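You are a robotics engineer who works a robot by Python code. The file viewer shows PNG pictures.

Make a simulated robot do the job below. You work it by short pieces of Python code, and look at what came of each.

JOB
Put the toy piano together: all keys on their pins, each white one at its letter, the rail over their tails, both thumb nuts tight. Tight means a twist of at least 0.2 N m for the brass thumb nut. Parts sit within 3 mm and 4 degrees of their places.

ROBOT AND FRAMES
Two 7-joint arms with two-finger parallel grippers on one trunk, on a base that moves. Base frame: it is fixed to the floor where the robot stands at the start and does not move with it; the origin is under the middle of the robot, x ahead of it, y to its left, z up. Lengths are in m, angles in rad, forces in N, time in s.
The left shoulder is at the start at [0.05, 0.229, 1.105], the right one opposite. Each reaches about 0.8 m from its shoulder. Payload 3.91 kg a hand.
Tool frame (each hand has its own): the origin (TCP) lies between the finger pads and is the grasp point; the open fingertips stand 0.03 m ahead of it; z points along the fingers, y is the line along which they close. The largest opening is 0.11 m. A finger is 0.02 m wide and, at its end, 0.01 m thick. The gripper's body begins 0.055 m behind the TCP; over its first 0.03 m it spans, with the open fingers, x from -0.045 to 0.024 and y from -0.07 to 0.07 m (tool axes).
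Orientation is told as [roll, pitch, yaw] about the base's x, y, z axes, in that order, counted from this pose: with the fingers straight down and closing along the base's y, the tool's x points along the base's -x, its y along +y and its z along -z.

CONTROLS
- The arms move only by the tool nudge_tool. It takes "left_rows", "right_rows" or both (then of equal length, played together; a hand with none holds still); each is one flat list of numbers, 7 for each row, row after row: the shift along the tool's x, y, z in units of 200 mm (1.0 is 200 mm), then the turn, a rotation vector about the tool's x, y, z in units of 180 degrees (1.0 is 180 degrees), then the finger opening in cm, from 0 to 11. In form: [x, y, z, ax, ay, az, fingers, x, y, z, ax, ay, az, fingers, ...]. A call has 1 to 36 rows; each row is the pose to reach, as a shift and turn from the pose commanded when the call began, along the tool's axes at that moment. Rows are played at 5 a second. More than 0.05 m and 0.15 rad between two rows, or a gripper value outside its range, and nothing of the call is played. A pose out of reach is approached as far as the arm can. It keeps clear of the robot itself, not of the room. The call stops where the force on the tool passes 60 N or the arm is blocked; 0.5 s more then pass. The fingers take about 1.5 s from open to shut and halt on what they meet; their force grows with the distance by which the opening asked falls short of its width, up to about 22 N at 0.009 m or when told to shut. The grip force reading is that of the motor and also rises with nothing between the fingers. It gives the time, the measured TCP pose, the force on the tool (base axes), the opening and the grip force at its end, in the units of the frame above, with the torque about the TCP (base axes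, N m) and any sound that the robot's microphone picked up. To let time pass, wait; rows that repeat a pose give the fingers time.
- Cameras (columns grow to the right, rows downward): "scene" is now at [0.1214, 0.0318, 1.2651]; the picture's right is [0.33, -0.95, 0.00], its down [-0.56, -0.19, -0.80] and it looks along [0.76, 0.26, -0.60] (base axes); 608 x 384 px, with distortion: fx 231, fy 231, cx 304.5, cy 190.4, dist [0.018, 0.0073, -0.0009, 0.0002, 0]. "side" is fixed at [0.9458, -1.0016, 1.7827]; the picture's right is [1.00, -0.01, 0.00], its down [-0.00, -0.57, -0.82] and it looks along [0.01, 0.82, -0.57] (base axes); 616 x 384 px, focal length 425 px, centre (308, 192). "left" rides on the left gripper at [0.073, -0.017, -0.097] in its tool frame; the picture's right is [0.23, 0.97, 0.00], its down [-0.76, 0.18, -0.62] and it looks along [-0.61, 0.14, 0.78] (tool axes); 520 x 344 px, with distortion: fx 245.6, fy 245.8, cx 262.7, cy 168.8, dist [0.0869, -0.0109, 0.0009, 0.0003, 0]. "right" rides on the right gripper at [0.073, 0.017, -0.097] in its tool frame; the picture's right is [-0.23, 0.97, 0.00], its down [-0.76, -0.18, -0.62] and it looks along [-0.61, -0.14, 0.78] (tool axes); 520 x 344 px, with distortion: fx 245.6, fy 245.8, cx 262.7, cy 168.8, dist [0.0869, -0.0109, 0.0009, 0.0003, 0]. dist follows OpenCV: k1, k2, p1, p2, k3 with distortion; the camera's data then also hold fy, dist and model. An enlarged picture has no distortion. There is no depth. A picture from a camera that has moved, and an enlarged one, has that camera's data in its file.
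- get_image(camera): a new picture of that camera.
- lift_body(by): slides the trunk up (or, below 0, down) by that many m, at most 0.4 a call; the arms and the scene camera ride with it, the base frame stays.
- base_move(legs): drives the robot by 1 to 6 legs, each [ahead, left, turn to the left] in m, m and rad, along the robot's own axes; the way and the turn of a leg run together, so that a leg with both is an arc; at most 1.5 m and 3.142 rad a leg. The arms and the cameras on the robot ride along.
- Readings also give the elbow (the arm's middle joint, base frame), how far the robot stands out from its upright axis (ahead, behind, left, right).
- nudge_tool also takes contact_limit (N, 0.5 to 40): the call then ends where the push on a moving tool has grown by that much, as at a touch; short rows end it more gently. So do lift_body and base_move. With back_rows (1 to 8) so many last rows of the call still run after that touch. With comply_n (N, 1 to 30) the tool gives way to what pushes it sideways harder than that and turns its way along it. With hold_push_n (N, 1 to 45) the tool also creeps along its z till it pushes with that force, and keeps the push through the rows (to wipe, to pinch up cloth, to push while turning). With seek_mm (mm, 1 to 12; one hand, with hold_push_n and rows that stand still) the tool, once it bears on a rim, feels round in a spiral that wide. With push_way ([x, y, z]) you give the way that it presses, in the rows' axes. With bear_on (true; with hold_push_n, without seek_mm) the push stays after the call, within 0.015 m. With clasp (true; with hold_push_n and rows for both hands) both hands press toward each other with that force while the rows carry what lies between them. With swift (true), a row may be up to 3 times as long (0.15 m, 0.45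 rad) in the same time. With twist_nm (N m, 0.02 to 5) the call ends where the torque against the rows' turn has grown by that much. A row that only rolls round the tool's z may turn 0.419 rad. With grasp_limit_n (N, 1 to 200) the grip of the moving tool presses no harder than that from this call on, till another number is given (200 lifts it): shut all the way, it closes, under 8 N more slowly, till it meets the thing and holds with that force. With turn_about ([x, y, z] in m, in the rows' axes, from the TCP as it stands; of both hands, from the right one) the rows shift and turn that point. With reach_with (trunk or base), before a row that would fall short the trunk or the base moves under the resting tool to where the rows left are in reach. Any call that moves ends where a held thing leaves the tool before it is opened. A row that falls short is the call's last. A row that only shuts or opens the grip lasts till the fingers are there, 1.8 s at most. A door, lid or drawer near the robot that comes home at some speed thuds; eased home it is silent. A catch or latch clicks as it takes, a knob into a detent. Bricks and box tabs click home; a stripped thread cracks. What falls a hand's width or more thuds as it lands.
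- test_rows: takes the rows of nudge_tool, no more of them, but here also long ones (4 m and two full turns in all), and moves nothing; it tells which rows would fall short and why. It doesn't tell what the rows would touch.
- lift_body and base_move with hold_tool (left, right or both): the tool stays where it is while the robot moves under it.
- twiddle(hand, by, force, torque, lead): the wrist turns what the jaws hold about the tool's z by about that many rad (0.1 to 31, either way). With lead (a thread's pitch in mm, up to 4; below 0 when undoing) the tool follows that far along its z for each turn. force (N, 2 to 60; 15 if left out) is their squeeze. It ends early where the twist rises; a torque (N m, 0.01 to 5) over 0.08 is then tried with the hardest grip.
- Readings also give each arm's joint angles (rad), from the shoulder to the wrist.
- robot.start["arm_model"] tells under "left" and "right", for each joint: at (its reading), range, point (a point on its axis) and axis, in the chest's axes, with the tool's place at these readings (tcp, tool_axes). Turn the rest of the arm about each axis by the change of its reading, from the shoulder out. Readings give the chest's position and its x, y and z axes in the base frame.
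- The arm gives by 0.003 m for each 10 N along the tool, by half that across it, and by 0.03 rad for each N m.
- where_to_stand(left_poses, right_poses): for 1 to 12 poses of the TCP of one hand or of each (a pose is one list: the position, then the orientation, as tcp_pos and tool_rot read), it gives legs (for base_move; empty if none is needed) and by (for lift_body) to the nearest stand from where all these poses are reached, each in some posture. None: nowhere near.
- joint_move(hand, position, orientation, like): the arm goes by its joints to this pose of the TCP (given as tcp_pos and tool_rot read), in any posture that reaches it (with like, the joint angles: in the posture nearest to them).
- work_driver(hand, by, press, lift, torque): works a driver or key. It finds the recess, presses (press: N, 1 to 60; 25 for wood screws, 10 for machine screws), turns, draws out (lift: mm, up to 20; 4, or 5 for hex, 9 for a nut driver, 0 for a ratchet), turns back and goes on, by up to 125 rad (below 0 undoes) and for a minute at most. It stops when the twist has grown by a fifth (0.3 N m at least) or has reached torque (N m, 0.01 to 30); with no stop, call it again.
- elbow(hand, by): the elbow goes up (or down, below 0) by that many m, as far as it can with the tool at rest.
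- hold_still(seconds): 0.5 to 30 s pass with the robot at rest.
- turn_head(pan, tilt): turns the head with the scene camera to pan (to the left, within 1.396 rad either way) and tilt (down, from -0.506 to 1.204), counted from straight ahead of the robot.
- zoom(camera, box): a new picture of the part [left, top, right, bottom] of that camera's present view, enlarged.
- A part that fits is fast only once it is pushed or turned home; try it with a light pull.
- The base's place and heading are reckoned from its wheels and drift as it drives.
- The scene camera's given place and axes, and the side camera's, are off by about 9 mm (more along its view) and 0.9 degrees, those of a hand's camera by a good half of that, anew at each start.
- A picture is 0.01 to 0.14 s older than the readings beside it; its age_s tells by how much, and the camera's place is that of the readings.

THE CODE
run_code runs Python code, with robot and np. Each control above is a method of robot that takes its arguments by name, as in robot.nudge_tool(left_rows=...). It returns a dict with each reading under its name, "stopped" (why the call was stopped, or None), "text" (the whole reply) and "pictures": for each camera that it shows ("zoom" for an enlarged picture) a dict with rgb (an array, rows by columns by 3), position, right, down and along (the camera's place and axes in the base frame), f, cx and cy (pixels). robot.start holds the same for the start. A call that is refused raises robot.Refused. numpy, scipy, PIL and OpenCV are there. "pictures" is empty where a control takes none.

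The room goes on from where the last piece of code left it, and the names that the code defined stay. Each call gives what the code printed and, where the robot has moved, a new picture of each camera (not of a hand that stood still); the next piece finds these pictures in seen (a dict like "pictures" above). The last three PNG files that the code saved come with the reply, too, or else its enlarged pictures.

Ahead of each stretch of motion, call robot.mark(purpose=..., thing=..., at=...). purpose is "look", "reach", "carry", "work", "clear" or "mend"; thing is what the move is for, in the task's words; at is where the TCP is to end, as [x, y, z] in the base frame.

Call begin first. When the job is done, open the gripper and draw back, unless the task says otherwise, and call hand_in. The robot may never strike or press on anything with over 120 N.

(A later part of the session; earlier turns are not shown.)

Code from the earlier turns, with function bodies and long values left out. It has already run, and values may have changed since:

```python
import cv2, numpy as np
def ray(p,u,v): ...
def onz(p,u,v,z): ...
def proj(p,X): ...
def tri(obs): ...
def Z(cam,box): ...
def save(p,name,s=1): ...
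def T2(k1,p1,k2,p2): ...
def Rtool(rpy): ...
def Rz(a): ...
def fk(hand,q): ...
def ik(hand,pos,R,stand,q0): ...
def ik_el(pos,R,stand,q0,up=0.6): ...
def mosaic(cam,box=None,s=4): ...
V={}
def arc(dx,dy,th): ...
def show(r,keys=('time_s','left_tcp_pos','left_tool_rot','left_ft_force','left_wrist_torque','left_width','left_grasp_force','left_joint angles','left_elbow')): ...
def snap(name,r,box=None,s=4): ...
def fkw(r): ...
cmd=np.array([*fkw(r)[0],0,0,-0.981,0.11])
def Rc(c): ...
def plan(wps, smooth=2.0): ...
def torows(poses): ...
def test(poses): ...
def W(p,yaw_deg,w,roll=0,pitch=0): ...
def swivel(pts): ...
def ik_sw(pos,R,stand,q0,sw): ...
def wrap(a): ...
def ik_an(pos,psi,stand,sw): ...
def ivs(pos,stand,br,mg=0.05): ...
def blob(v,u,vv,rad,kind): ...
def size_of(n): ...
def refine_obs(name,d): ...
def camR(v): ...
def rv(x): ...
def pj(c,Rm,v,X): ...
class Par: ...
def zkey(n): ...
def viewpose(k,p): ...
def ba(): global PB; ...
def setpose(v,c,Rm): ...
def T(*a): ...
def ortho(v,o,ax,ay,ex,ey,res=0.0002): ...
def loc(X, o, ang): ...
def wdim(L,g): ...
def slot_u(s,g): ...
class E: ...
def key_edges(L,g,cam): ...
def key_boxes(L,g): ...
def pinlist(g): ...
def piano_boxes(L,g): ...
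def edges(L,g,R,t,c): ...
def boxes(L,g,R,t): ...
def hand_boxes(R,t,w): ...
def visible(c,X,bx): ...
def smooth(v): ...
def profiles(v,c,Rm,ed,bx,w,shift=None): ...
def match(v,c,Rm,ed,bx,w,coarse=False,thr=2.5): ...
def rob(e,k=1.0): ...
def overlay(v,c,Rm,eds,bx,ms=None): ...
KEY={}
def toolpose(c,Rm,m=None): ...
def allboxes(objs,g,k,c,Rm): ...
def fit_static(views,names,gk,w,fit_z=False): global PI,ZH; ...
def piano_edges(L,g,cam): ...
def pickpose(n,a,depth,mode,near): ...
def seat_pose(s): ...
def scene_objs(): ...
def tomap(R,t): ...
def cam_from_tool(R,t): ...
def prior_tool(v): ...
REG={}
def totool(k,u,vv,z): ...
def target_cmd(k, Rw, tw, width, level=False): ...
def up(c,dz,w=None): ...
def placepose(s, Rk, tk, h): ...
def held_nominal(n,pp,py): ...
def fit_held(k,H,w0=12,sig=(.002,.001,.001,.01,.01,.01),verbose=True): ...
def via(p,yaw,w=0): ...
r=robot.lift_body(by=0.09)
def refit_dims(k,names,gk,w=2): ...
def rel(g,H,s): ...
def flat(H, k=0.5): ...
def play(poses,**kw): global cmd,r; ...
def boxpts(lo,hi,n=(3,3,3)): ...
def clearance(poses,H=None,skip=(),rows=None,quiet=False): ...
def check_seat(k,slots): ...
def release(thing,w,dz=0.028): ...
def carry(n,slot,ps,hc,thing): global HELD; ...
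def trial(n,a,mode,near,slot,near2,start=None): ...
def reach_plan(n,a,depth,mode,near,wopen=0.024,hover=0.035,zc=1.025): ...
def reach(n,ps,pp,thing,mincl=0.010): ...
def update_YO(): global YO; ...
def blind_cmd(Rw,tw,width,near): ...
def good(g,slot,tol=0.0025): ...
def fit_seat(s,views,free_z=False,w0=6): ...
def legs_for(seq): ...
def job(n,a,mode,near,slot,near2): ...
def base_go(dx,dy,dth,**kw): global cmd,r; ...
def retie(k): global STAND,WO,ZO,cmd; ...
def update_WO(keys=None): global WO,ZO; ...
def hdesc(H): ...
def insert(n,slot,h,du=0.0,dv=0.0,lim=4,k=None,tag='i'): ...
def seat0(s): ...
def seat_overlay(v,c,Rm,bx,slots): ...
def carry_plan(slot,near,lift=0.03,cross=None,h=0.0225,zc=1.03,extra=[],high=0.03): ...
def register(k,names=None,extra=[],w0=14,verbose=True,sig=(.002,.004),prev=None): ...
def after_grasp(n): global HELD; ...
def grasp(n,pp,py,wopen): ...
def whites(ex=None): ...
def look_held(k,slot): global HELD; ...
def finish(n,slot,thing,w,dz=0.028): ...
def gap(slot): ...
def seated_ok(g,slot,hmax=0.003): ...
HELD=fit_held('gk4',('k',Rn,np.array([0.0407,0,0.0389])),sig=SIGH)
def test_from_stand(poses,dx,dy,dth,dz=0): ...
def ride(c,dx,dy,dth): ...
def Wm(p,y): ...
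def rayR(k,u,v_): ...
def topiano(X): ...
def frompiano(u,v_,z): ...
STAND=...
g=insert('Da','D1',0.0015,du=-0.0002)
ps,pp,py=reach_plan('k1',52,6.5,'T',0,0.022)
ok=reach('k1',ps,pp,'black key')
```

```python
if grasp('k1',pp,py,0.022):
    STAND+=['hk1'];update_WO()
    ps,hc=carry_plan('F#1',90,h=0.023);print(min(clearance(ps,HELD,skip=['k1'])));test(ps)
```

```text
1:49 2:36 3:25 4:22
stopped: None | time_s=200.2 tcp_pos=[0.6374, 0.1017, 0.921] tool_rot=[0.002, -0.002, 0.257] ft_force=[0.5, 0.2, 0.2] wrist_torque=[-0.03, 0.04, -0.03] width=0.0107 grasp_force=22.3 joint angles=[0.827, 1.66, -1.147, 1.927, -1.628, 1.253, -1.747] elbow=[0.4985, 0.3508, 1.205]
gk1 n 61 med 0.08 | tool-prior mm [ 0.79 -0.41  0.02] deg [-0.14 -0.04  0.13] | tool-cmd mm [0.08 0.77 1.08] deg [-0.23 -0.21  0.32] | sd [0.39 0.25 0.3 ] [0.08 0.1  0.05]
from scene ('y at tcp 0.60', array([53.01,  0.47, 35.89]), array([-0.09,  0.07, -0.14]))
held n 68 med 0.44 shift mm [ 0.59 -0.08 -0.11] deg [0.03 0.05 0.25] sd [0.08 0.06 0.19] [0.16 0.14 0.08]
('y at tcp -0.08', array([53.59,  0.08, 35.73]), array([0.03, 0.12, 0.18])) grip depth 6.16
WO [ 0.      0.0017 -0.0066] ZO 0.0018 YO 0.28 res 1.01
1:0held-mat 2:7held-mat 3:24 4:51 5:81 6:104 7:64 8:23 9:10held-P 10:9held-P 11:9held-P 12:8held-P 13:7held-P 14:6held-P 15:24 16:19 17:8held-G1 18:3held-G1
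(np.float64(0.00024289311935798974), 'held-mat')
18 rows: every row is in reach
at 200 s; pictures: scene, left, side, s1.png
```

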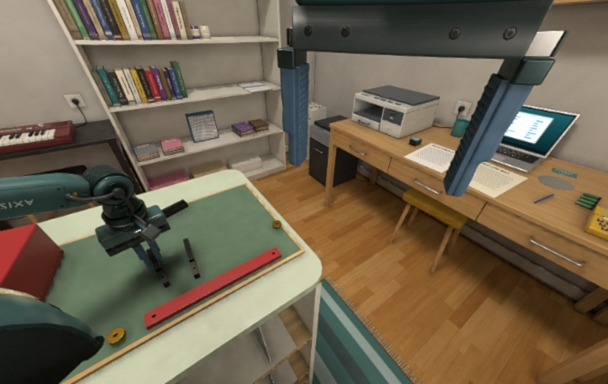

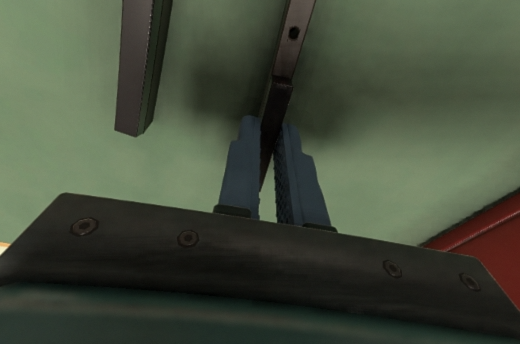

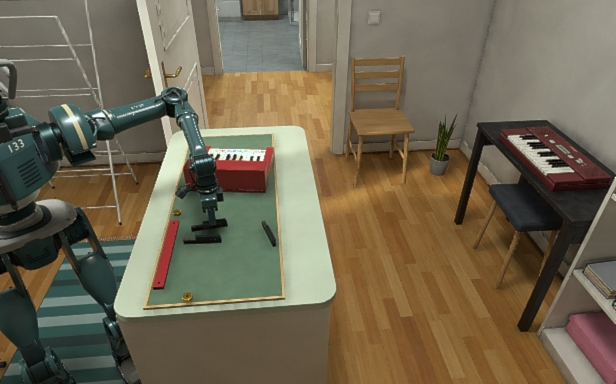

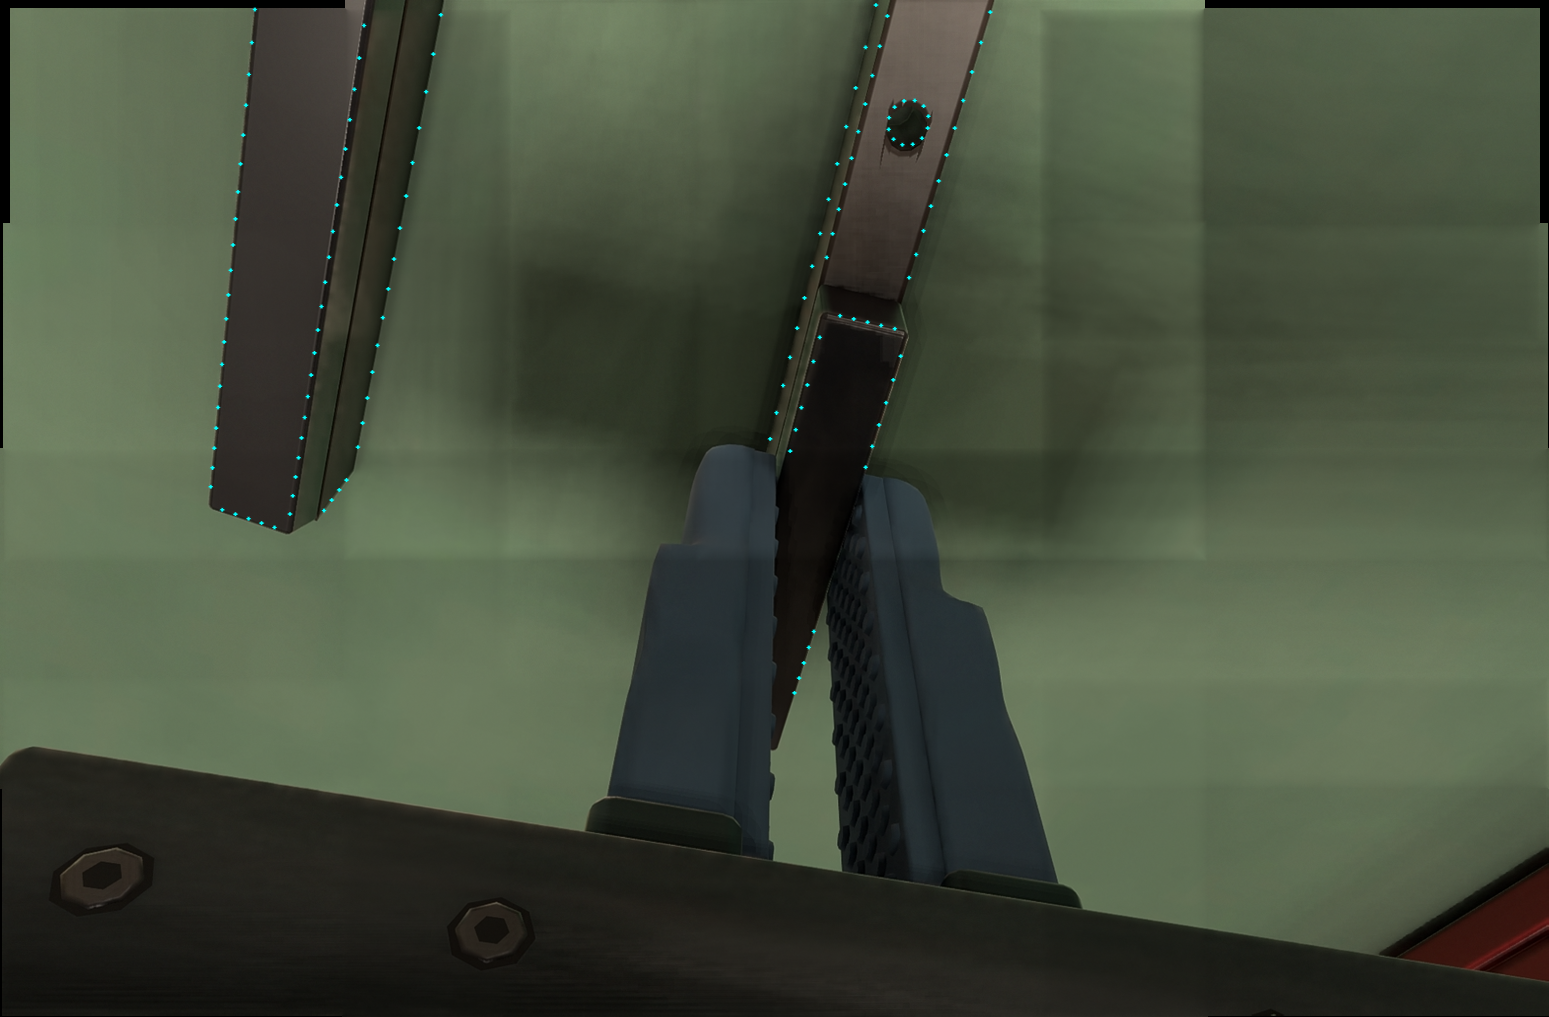

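```python
ps,hc=carry_plan('F#1',90,h=0.023,zc=1.042);cl=clearance(ps,HELD,skip=['k1']);t=test(ps)
if 'every row' in t['text']:
    g=carry('k1','F#1',ps,hc,'black key');print(good(g,'F#1'))
    fit_seat('F1',['pk1']);fit_seat('G1',['pk1']);du=gap('F#1');print(du)
```

```text
1:0held-mat 2:7held-mat 3:23 4:51 5:83 6:110 7:82 8:43 9:22 10:22 11:21 12:21 13:20 14:17 15:20 16:29 17:19 18:8held-G1 19:3held-G1
19 rows: every row is in reach
stopped: None | time_s=204.4 tcp_pos=[0.6759, 0.4683, 0.9613] tool_rot=[0.001, -0.004, 1.536] ft_force=[0.1, 0.3, -1.2] wrist_torque=[0.01, 0.02, -0.02] width=0.0106 grasp_force=21.5 joint angles=[1.147, 2.084, -1.663, 1.222, -1.203, 1.22, -1.698] elbow=[0.3957, 0.4257, 1.2477]
held n 70 med 0.4 shift mm [ 0.07 -0.09 -0.1 ] deg [0.15 0.04 0.06] sd [0.08 0.07 0.19] [0.14 0.14 0.08]
pk1 n 805 med 0.31 | tool-prior mm [-0.2  -0.28  0.21] deg [-0.08  0.03  0.34] | tool-cmd mm [-0.57  0.64  2.09] deg [0.04 0.14 0.03] | sd [0.04 0.04 0.02] [0.01 0.01 0.  ]
key vs seat: hole mm [-0.88  0.57 23.43] front pin [-0.42  0.56 23.43] deg [-0.   -0.01 -0.32]
('y at tcp -0.17', array([53.67,  0.05, 35.6 ]), array([0.18, 0.16, 0.24]))
True
F1 n 61 med 0.29 hole u,v [0.26 0.41] front u 0.36
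G1 n 47 med 0.25 hole u,v [-0.39  0.45] front u -0.03
neighbours ['F1', 'G1'] u at tail [ 0.26 -0.39] u at front [ 0.34 -0.11] v [0.41 0.45]
2.2494619362449645e-05
at 204 s; pictures: scene, left, side, s1.png
```

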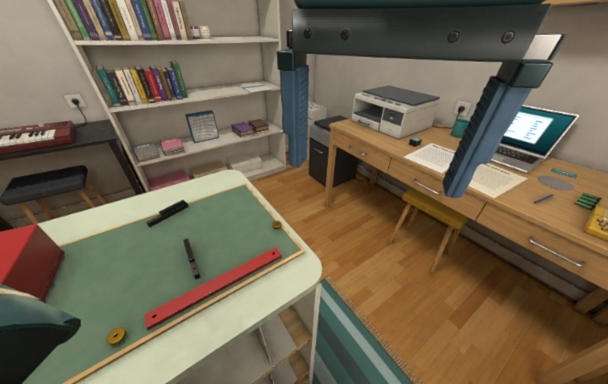

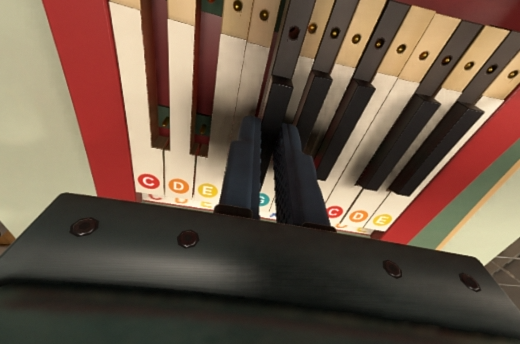

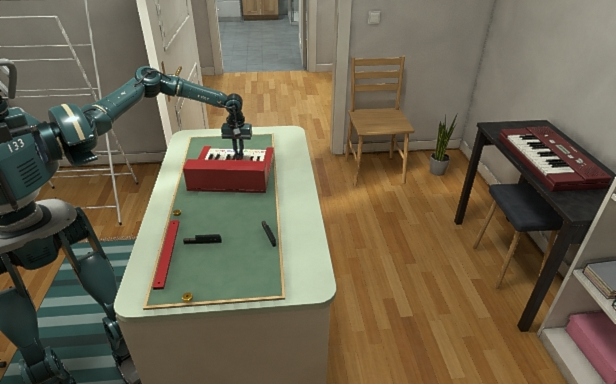

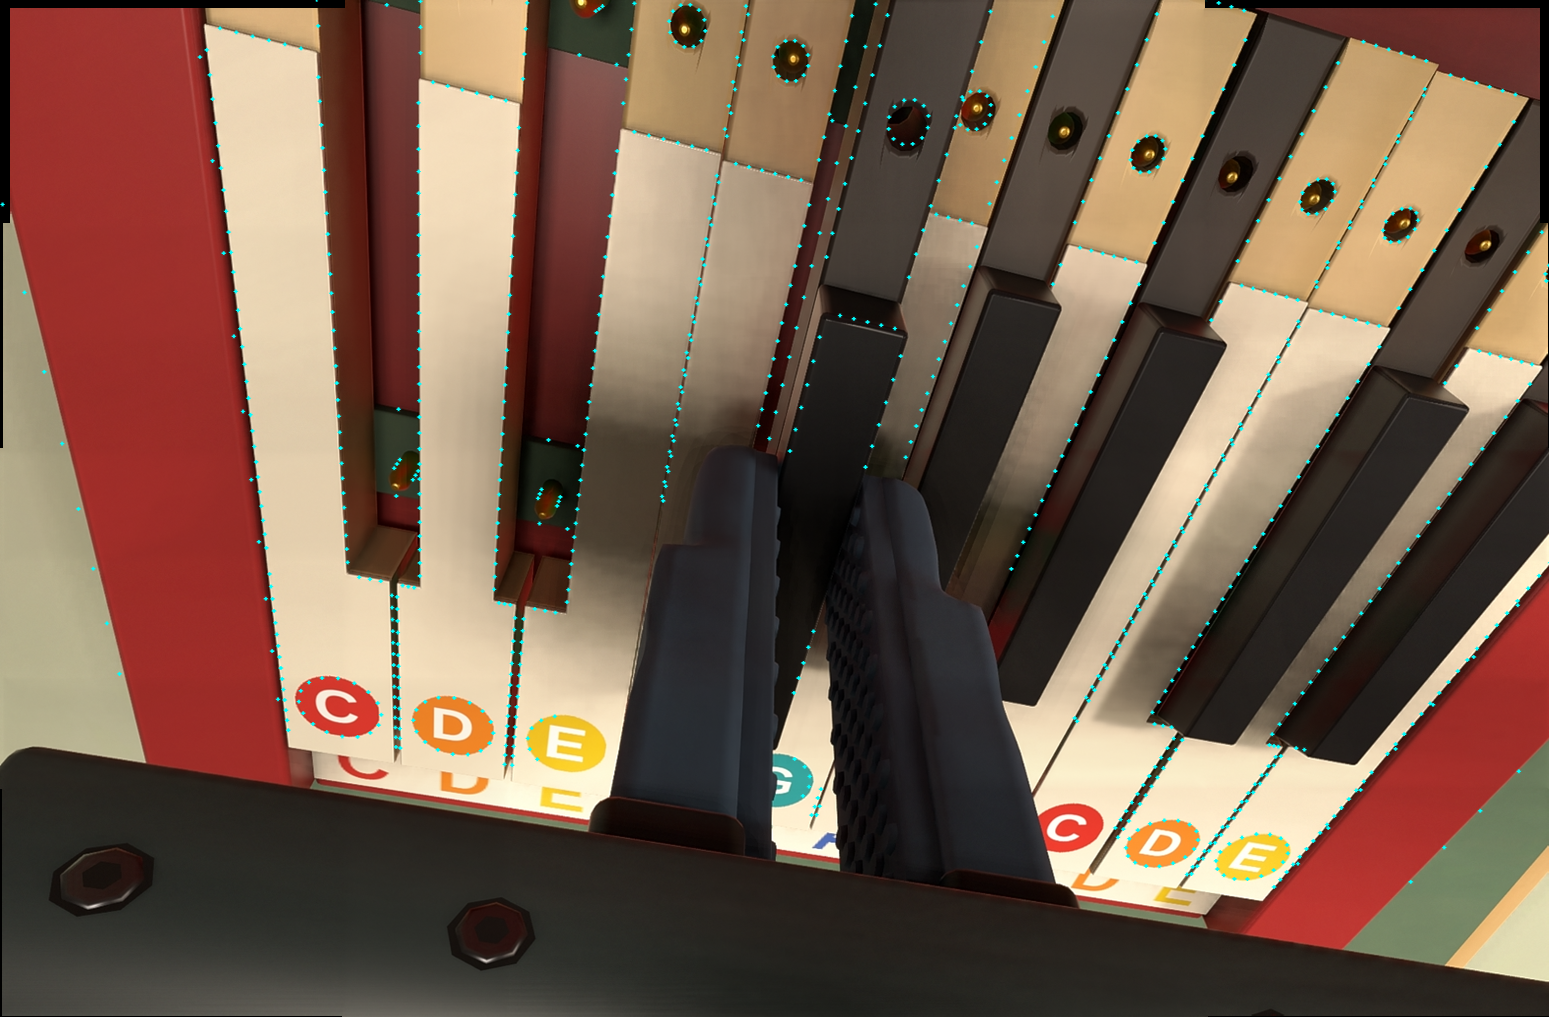

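```python
g=insert('k1','F#1',0.0014,du=0.0,dv=-0.0003)
ok=seated_ok(g,'F#1',0.004);print(ok)
```

```text
!! time_s: 206.7
stopped: stopped in row 7 (left hand): the force on the tool changed by as much as was asked; the commanded pose now lies on the row's line, as far along as the tool got | time_s=206.7 tcp_pos=[0.6771, 0.4669, 0.9394] tool_rot=[-0.007, 0.0, 1.544] ft_force=[0.2, 1.5, 1.3] wrist_torque=[-0.02, 0.06, -0.07] width=0.0106 grasp_force=22.4 joint angles=[1.168, 2.059, -1.738, 1.21, -1.182, 1.157, -1.698] elbow=[0.4019, 0.4243, 1.2399]
held n 55 med 0.33 shift mm [-0.02 -0.   -0.02] deg [0.02 0.01 0.12] sd [0.08 0.09 0.2 ] [0.22 0.14 0.1 ]
ik1 n 652 med 0.3 | tool-prior mm [ 0.3  -0.18 -1.63] deg [-0.2  -0.1   0.22] | tool-cmd mm [-0.27  0.35  0.15] deg [-0.22 -0.21  0.15] | sd [0.03 0.03 0.02] [0.01 0.01 0.01]
key vs seat: hole mm [ 0.64 -0.72  1.06] front pin [ 0.47 -0.72  0.7 ] deg [-0.24 -0.36  0.12]
('y at tcp -0.17', array([53.65,  0.16, 35.56]), array([0.2 , 0.17, 0.36]))
False
at 207 s; pictures: scene, left, side, s1.png
```

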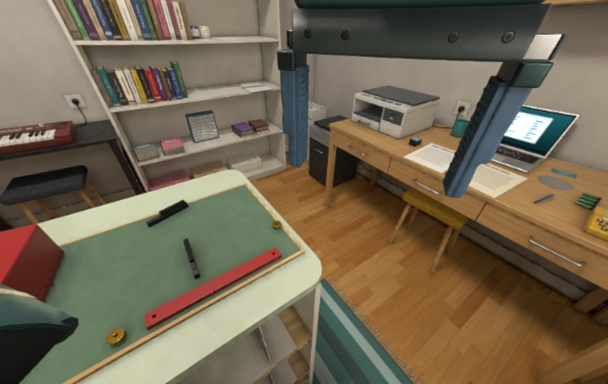

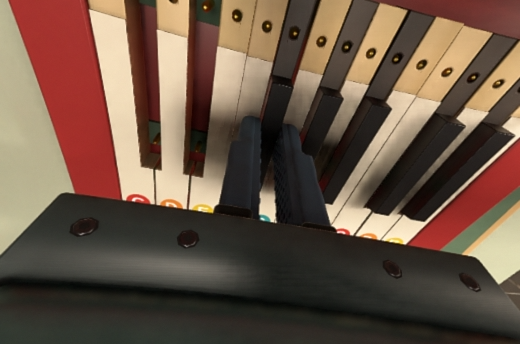

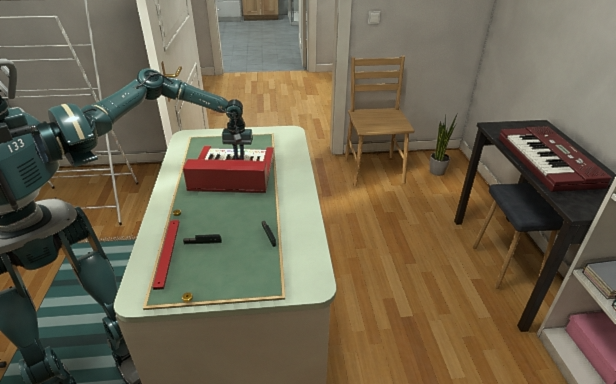

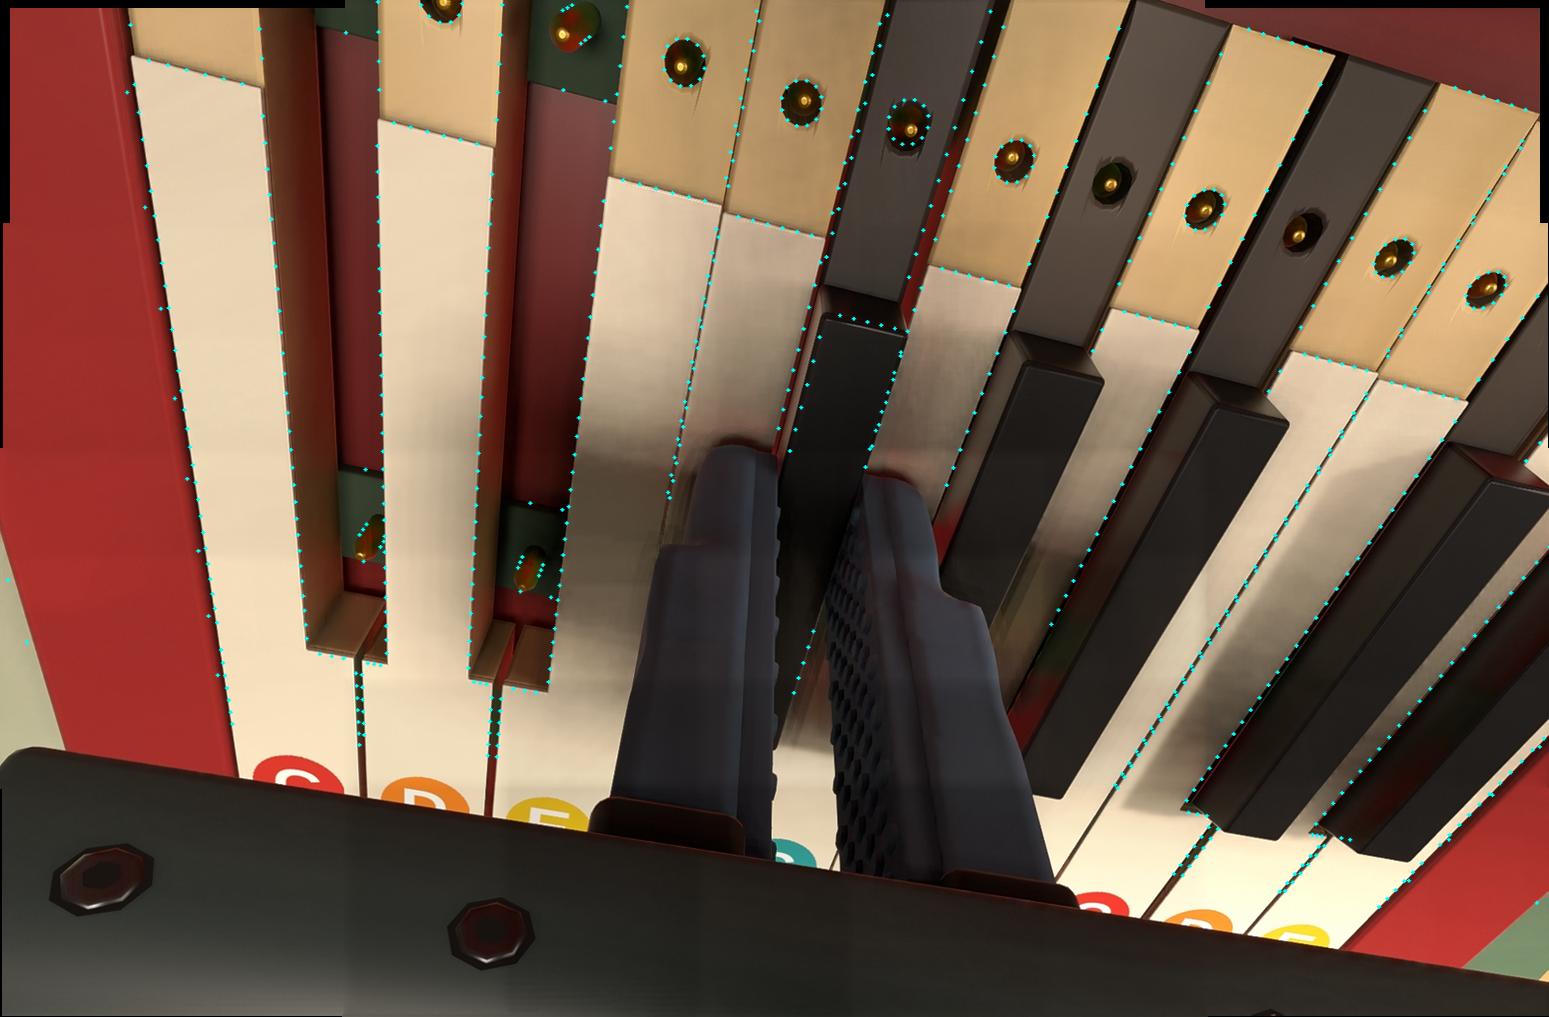

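```python
finish('k1','F#1','black key',0.0143)
ps,pp,py=reach_plan('k2',52,6.5,'T',0,0.022)
print(pp,py,len(ps));clearance(ps);t=test(ps)
```

```text
stopped: None | time_s=208.6 tcp_pos=[0.6775, 0.4658, 0.9676] tool_rot=[-0.007, 0.0, 1.544] ft_force=[-0.7, -0.7, -0.8] wrist_torque=[-0.03, 0.03, 0.0] width=0.0144 grasp_force=0.1 joint angles=[1.129, 2.089, -1.646, 1.227, -1.192, 1.218, -1.689] elbow=[0.3926, 0.4239, 1.2532]
rk1 n 861 med 0.31 | tool-prior mm [ 0.45 -0.78 -1.07] deg [-0.05  0.04  0.16] | tool-cmd mm [ 0.3  -0.56 -1.06] deg [-0.21 -0.21  0.17] | sd [0.04 0.04 0.02] [0.01 0.01 0.  ]
[0.6298 0.0241 0.92  ] 3.749359021698895 15
1:24 2:35 3:54 4:34 5:26 6:27 7:28 8:29 9:52 10:86 11:94 12:64 13:38 14:30 15:28
15 rows: every row is in reach
at 209 s; pictures: scene, left, side, s3.png
```

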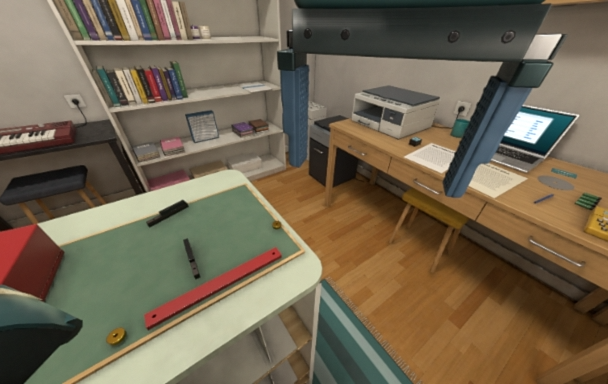

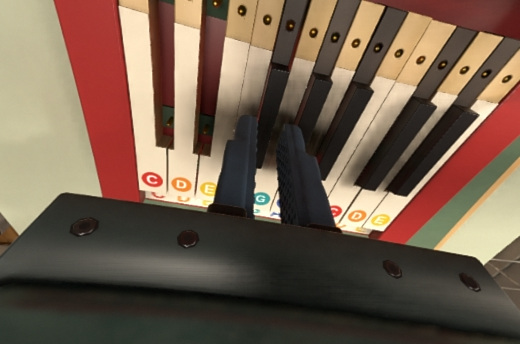

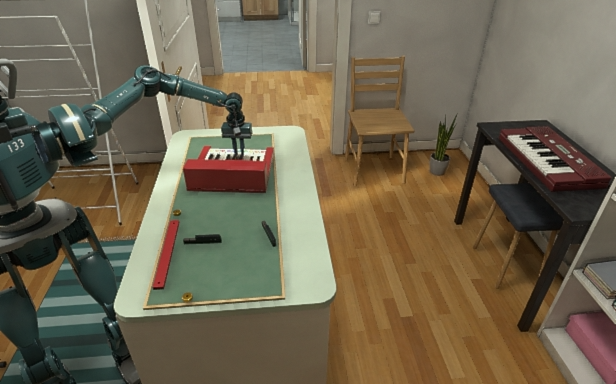

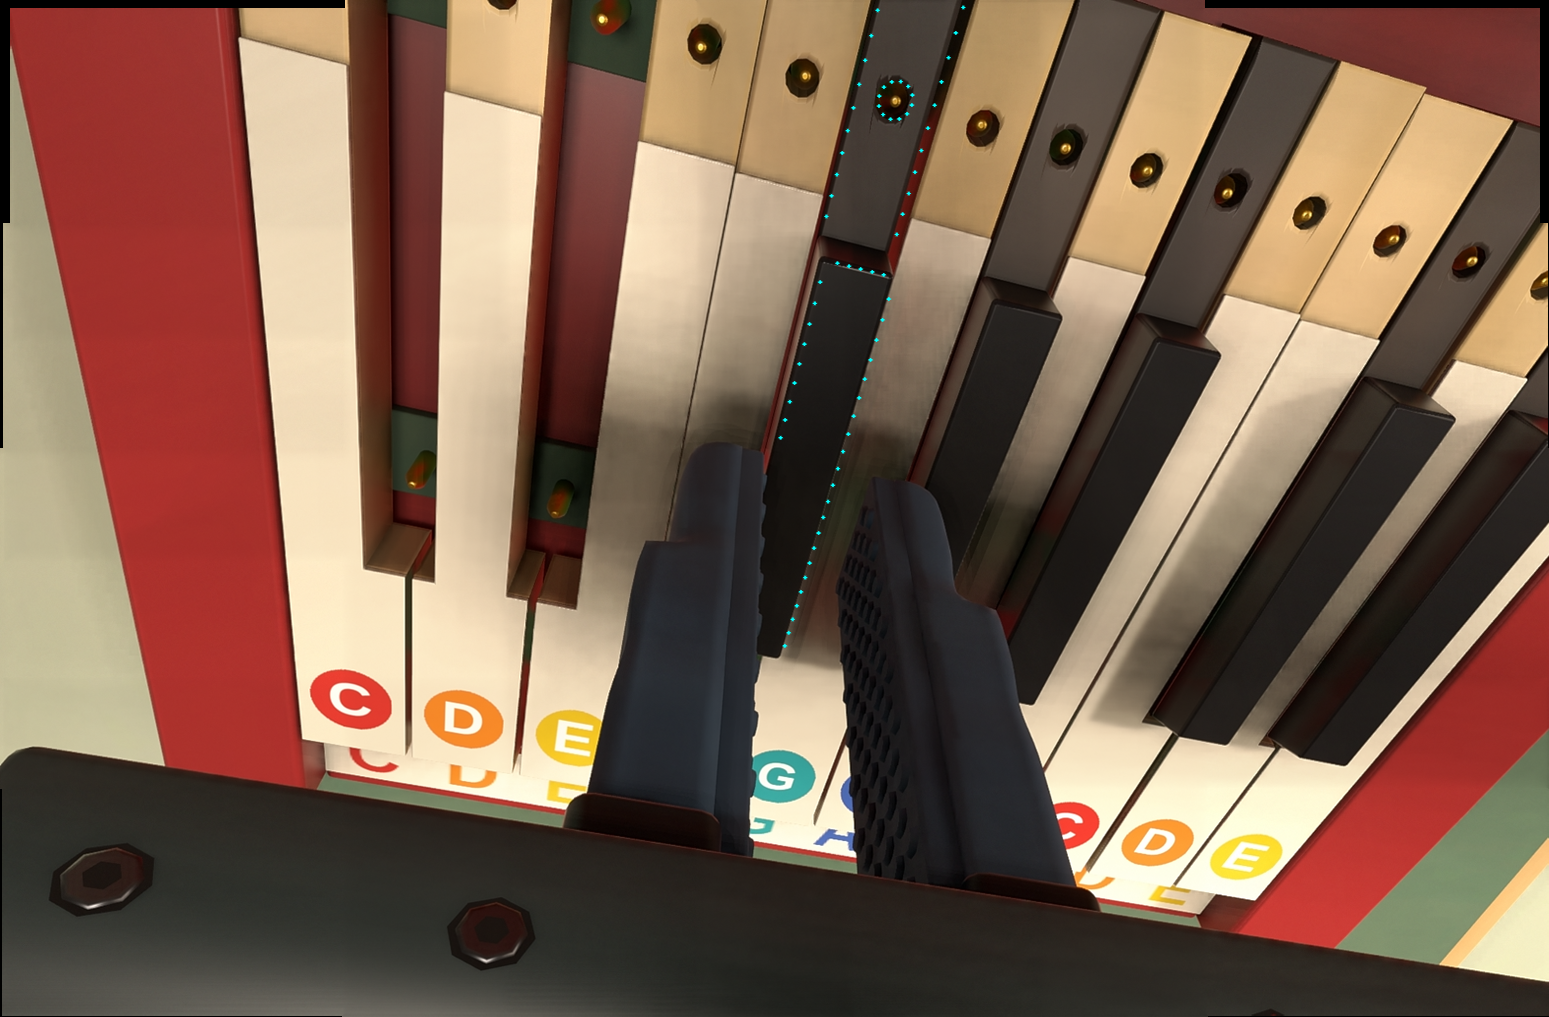

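```python
for k in ['pEa','iEa','rEa','pCa','iCa','rCa','pDa','iDa','rDa','pk1','ik1','rk1']:
    v=V[k];print(k,np.round((np.array(v['r']['left_tcp_pos'])-v['cmd'][:3])*1000,2), np.round((REG[k]['t']-tomap(np.eye(3),np.array(v['r']['left_tcp_pos']))[1])*1000,2))
print(cmd, r.keys())
```

```text
pEa [-0.14 -0.45  1.26] [-0.59  0.25  0.46]
iEa [0.22 0.6  1.44] [-0.71 -0.92  0.14]
rEa [-0.38  1.2   1.94] [ 0.07 -0.53  0.49]
pCa [0.51 0.03 2.03] [-0.7   0.11 -0.55]
iCa [0.62 0.26 1.68] [-0.69 -0.4   0.95]
rCa [-0.08 -0.04  3.08] [-0.17 -0.12 -0.43]
pDa [-0.08  0.42  0.19] [-0.39  0.19  1.7 ]
iDa [-0.06  0.7   1.35] [-0.16 -0.06  0.77]
rDa [-0.56  0.2   2.55] [ 0.5   0.14 -1.18]
pk1 [-0.95  0.43  1.  ] [0.38 0.2  1.09]
ik1 [-0.32 -0.08 -0.23] [0.05 0.44 0.39]
rk1 [ 0.08 -1.18 -0.03] [ 0.23  0.63 -1.03]
[0.6774 0.467  0.9676 0.0022 0.0006 1.5472 0.0143] dict_keys(['stopped', 'text', 'time_s', 'left_tcp_pos', 'left_tool_rot', 'left_ft_force', 'left_wrist_torque', 'left_width', 'left_grasp_force', 'left_joint angles', 'left_elbow', 'right_tcp_pos', 'right_tool_rot', 'right_ft_force', 'right_wrist_torque', 'right_width', 'right_grasp_force', 'right_joint angles', 'right_elbow', "left joints allow a turn about the tool's z of", 'trunk travel left (down, up)', 'robot x, y, heading', 'stands out', 'chest position', 'chest axes', 'head pan, tilt', 'pictures'])
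at 209 s; pictures: none, as the robot has not moved
```

```python
cmd[2]-=0.0013;V['rk1']['cmd'][2]-=0.0013;V['ik1']['cmd'][2]-=0.0013
ps,pp,py=reach_plan('k2',52,6.5,'T',0,0.022)
ok=reach('k2',ps,pp,'black key')
```

```text
1:23 2:34 3:53 4:34 5:26 6:27 7:28 8:29 9:52 10:85 11:94 12:64 13:38 14:30 15:28
15 rows: every row is in reach
stopped: None | time_s=212.0 tcp_pos=[0.6296, 0.0279, 0.9528] tool_rot=[-0.003, 0.001, 0.066] ft_force=[0.2, -0.4, 0.2] wrist_torque=[0.0, -0.05, 0.02] width=0.0211 grasp_force=0.0 joint angles=[0.955, 1.452, -1.082, 1.916, -1.677, 1.477, -1.777] elbow=[0.5297, 0.3089, 1.1737]
hk2 n 86 med 0.2 | tool-prior mm [ 0.11 -0.06 -2.84] deg [-0.61 -0.06  0.26] | tool-cmd mm [-0.04  1.11 -2.72] deg [-0.73 -0.08  0.25] | sd [0.6  0.35 0.38] [0.11 0.21 0.05]
at 212 s; pictures: scene, left, side, s2.png
```

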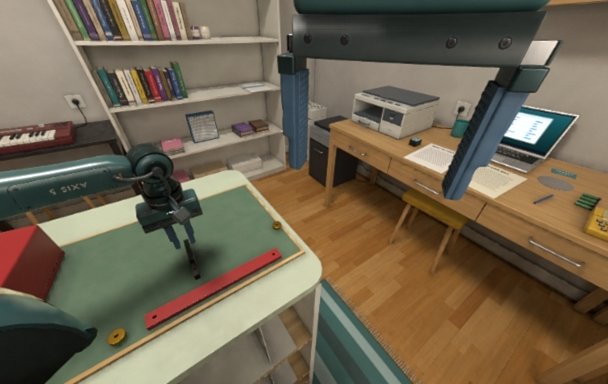

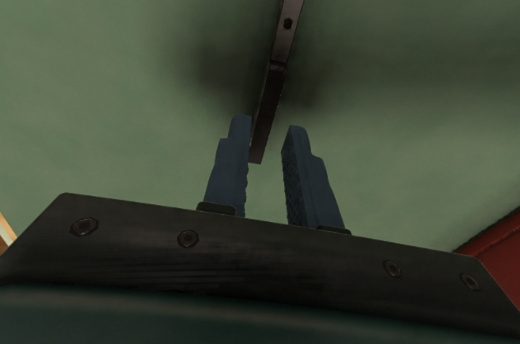

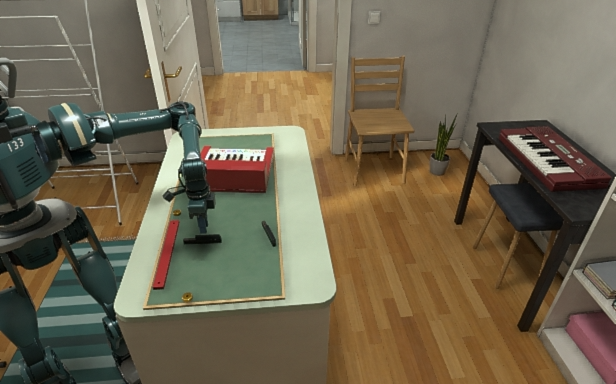

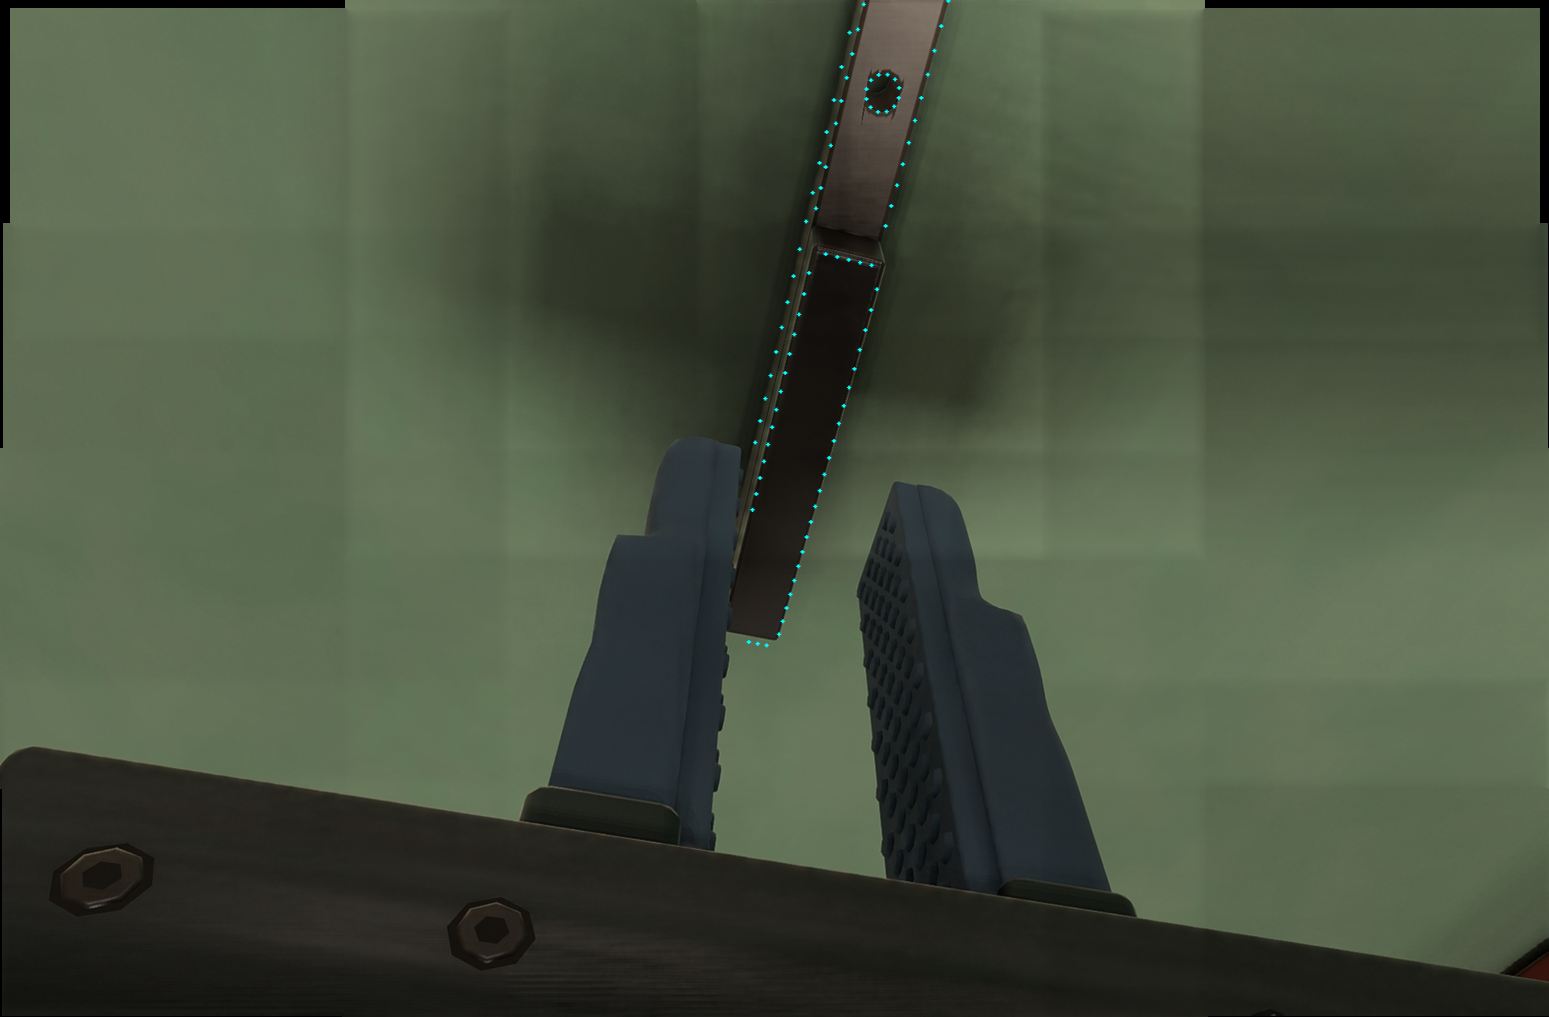

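```python
print(cmd, r['left_tcp_pos'], fkw(r)[0])
for k in ['hk1','gk1','hk2']:
    v=V[k];print(k,np.round((np.array(v['r']['left_tcp_pos'])-v['cmd'][:3])*1000,2), np.round((fkw(v['r'])[0]-v['cmd'][:3])*1000,2))
v=V['hk2'];g=register('hk2',w0=14,sig=(.0006,.0015));save(overlay(v,g['c'],g['Rm'],g['eds'],g['bx']),'s2.png')
```

```text
[ 0.6296  0.0265  0.9532 -0.      0.      0.0671  0.022 ] [0.6296, 0.0279, 0.9528] [0.6305 0.0264 0.9525]
hk1 [0.14 0.59 2.01] [-1.49  1.89  1.07]
gk1 [-0.25  1.14  1.65] [0.04 2.2  1.61]
hk2 [ 0.02  1.42 -0.41] [ 0.91 -0.08 -0.73]
hk2 n 88 med 0.33 | tool-prior mm [-0.13 -0.88 -0.63] deg [-0.16 -0.04  0.21] | tool-cmd mm [-0.28  0.29 -0.5 ] deg [-0.28 -0.06  0.2 ] | sd [0.22 0.21 0.29] [0.07 0.08 0.04]
at 212 s; pictures: s2.png
```

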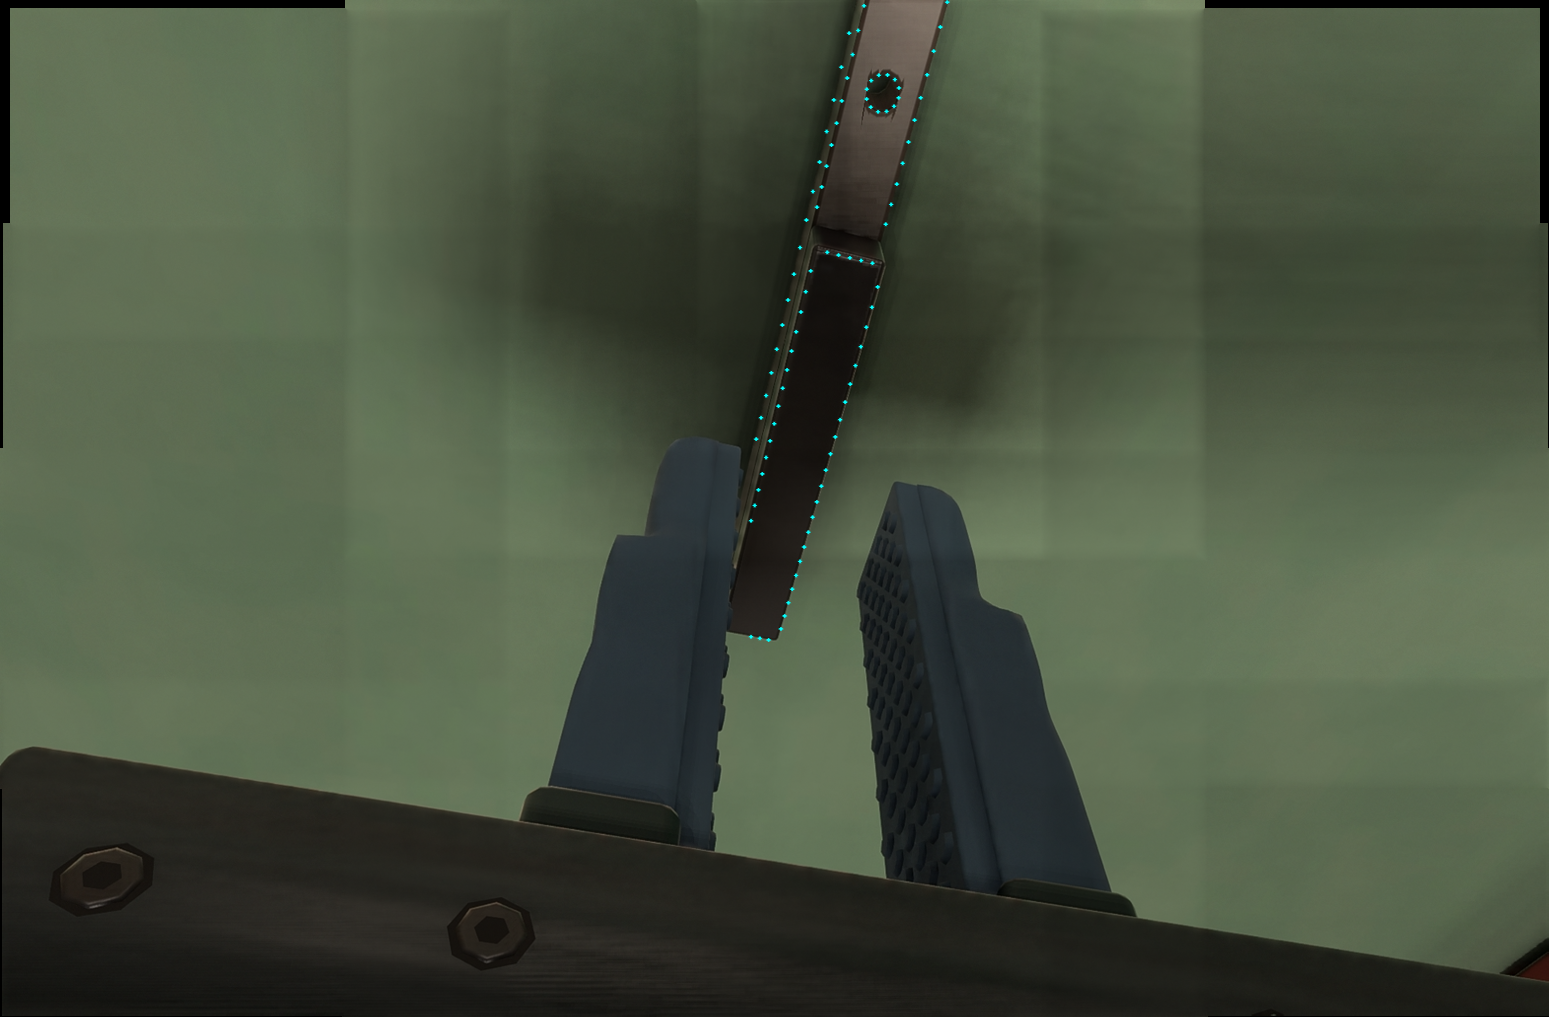

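```python
cmd[2]-=0.0013
for k in ('rk1','ik1','hk2'): V[k]['cmd'][2]-=0.0013
if grasp('k2',pp,py,0.022):
    STAND+=['hk2'];update_WO()
    ps,hc=carry_plan('D#1',90,h=0.023,zc=1.042);print(min(clearance(ps,HELD,skip=['k2'])));test(ps)
```

```text
1:48 2:35 3:25 4:21
stopped: None | time_s=213.6 tcp_pos=[0.6288, 0.0259, 0.9214] tool_rot=[0.003, -0.004, 0.067] ft_force=[0.0, 0.3, -0.4] wrist_torque=[-0.02, 0.01, 0.0] width=0.0104 grasp_force=21.8 joint angles=[0.901, 1.426, -1.117, 1.894, -1.73, 1.405, -1.768] elbow=[0.5329, 0.3053, 1.163]
gk2 n 0 med None | tool-prior mm [ 0. -0. -0.] deg [0. 0. 0.] | tool-cmd mm [-0.25  0.19  1.28] deg [-0.14 -0.18  0.06] | sd [0.7 0.7 0.7] [0.11 0.11 0.11]
from scene ('y at tcp 0.02', array([52.1 , -0.1 , 35.87]), array([ 0.12,  0.13, -0.14]))
held n 71 med 0.37 shift mm [-0.38 -0.03 -0.  ] deg [-0.45  0.02  0.2 ] sd [0.07 0.07 0.19] [0.16 0.14 0.08]
('y at tcp -0.03', array([51.72,  0.09, 35.85]), array([-0.45,  0.15,  0.13])) grip depth 6.02
WO [-0.      0.002  -0.0067] ZO 0.0017 YO 0.25 res 0.9
1:0held-mat 2:7held-mat 3:22 4:44 5:69 6:94 7:114 8:86 9:46 10:22 11:21 12:21 13:20 14:20 15:17 16:20 17:29 18:23 19:8held-E1 20:3held-E1
(np.float64(0.0), 'held-mat')
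20 rows: every row is in reach
at 214 s; pictures: scene, left, side, s1.png
```

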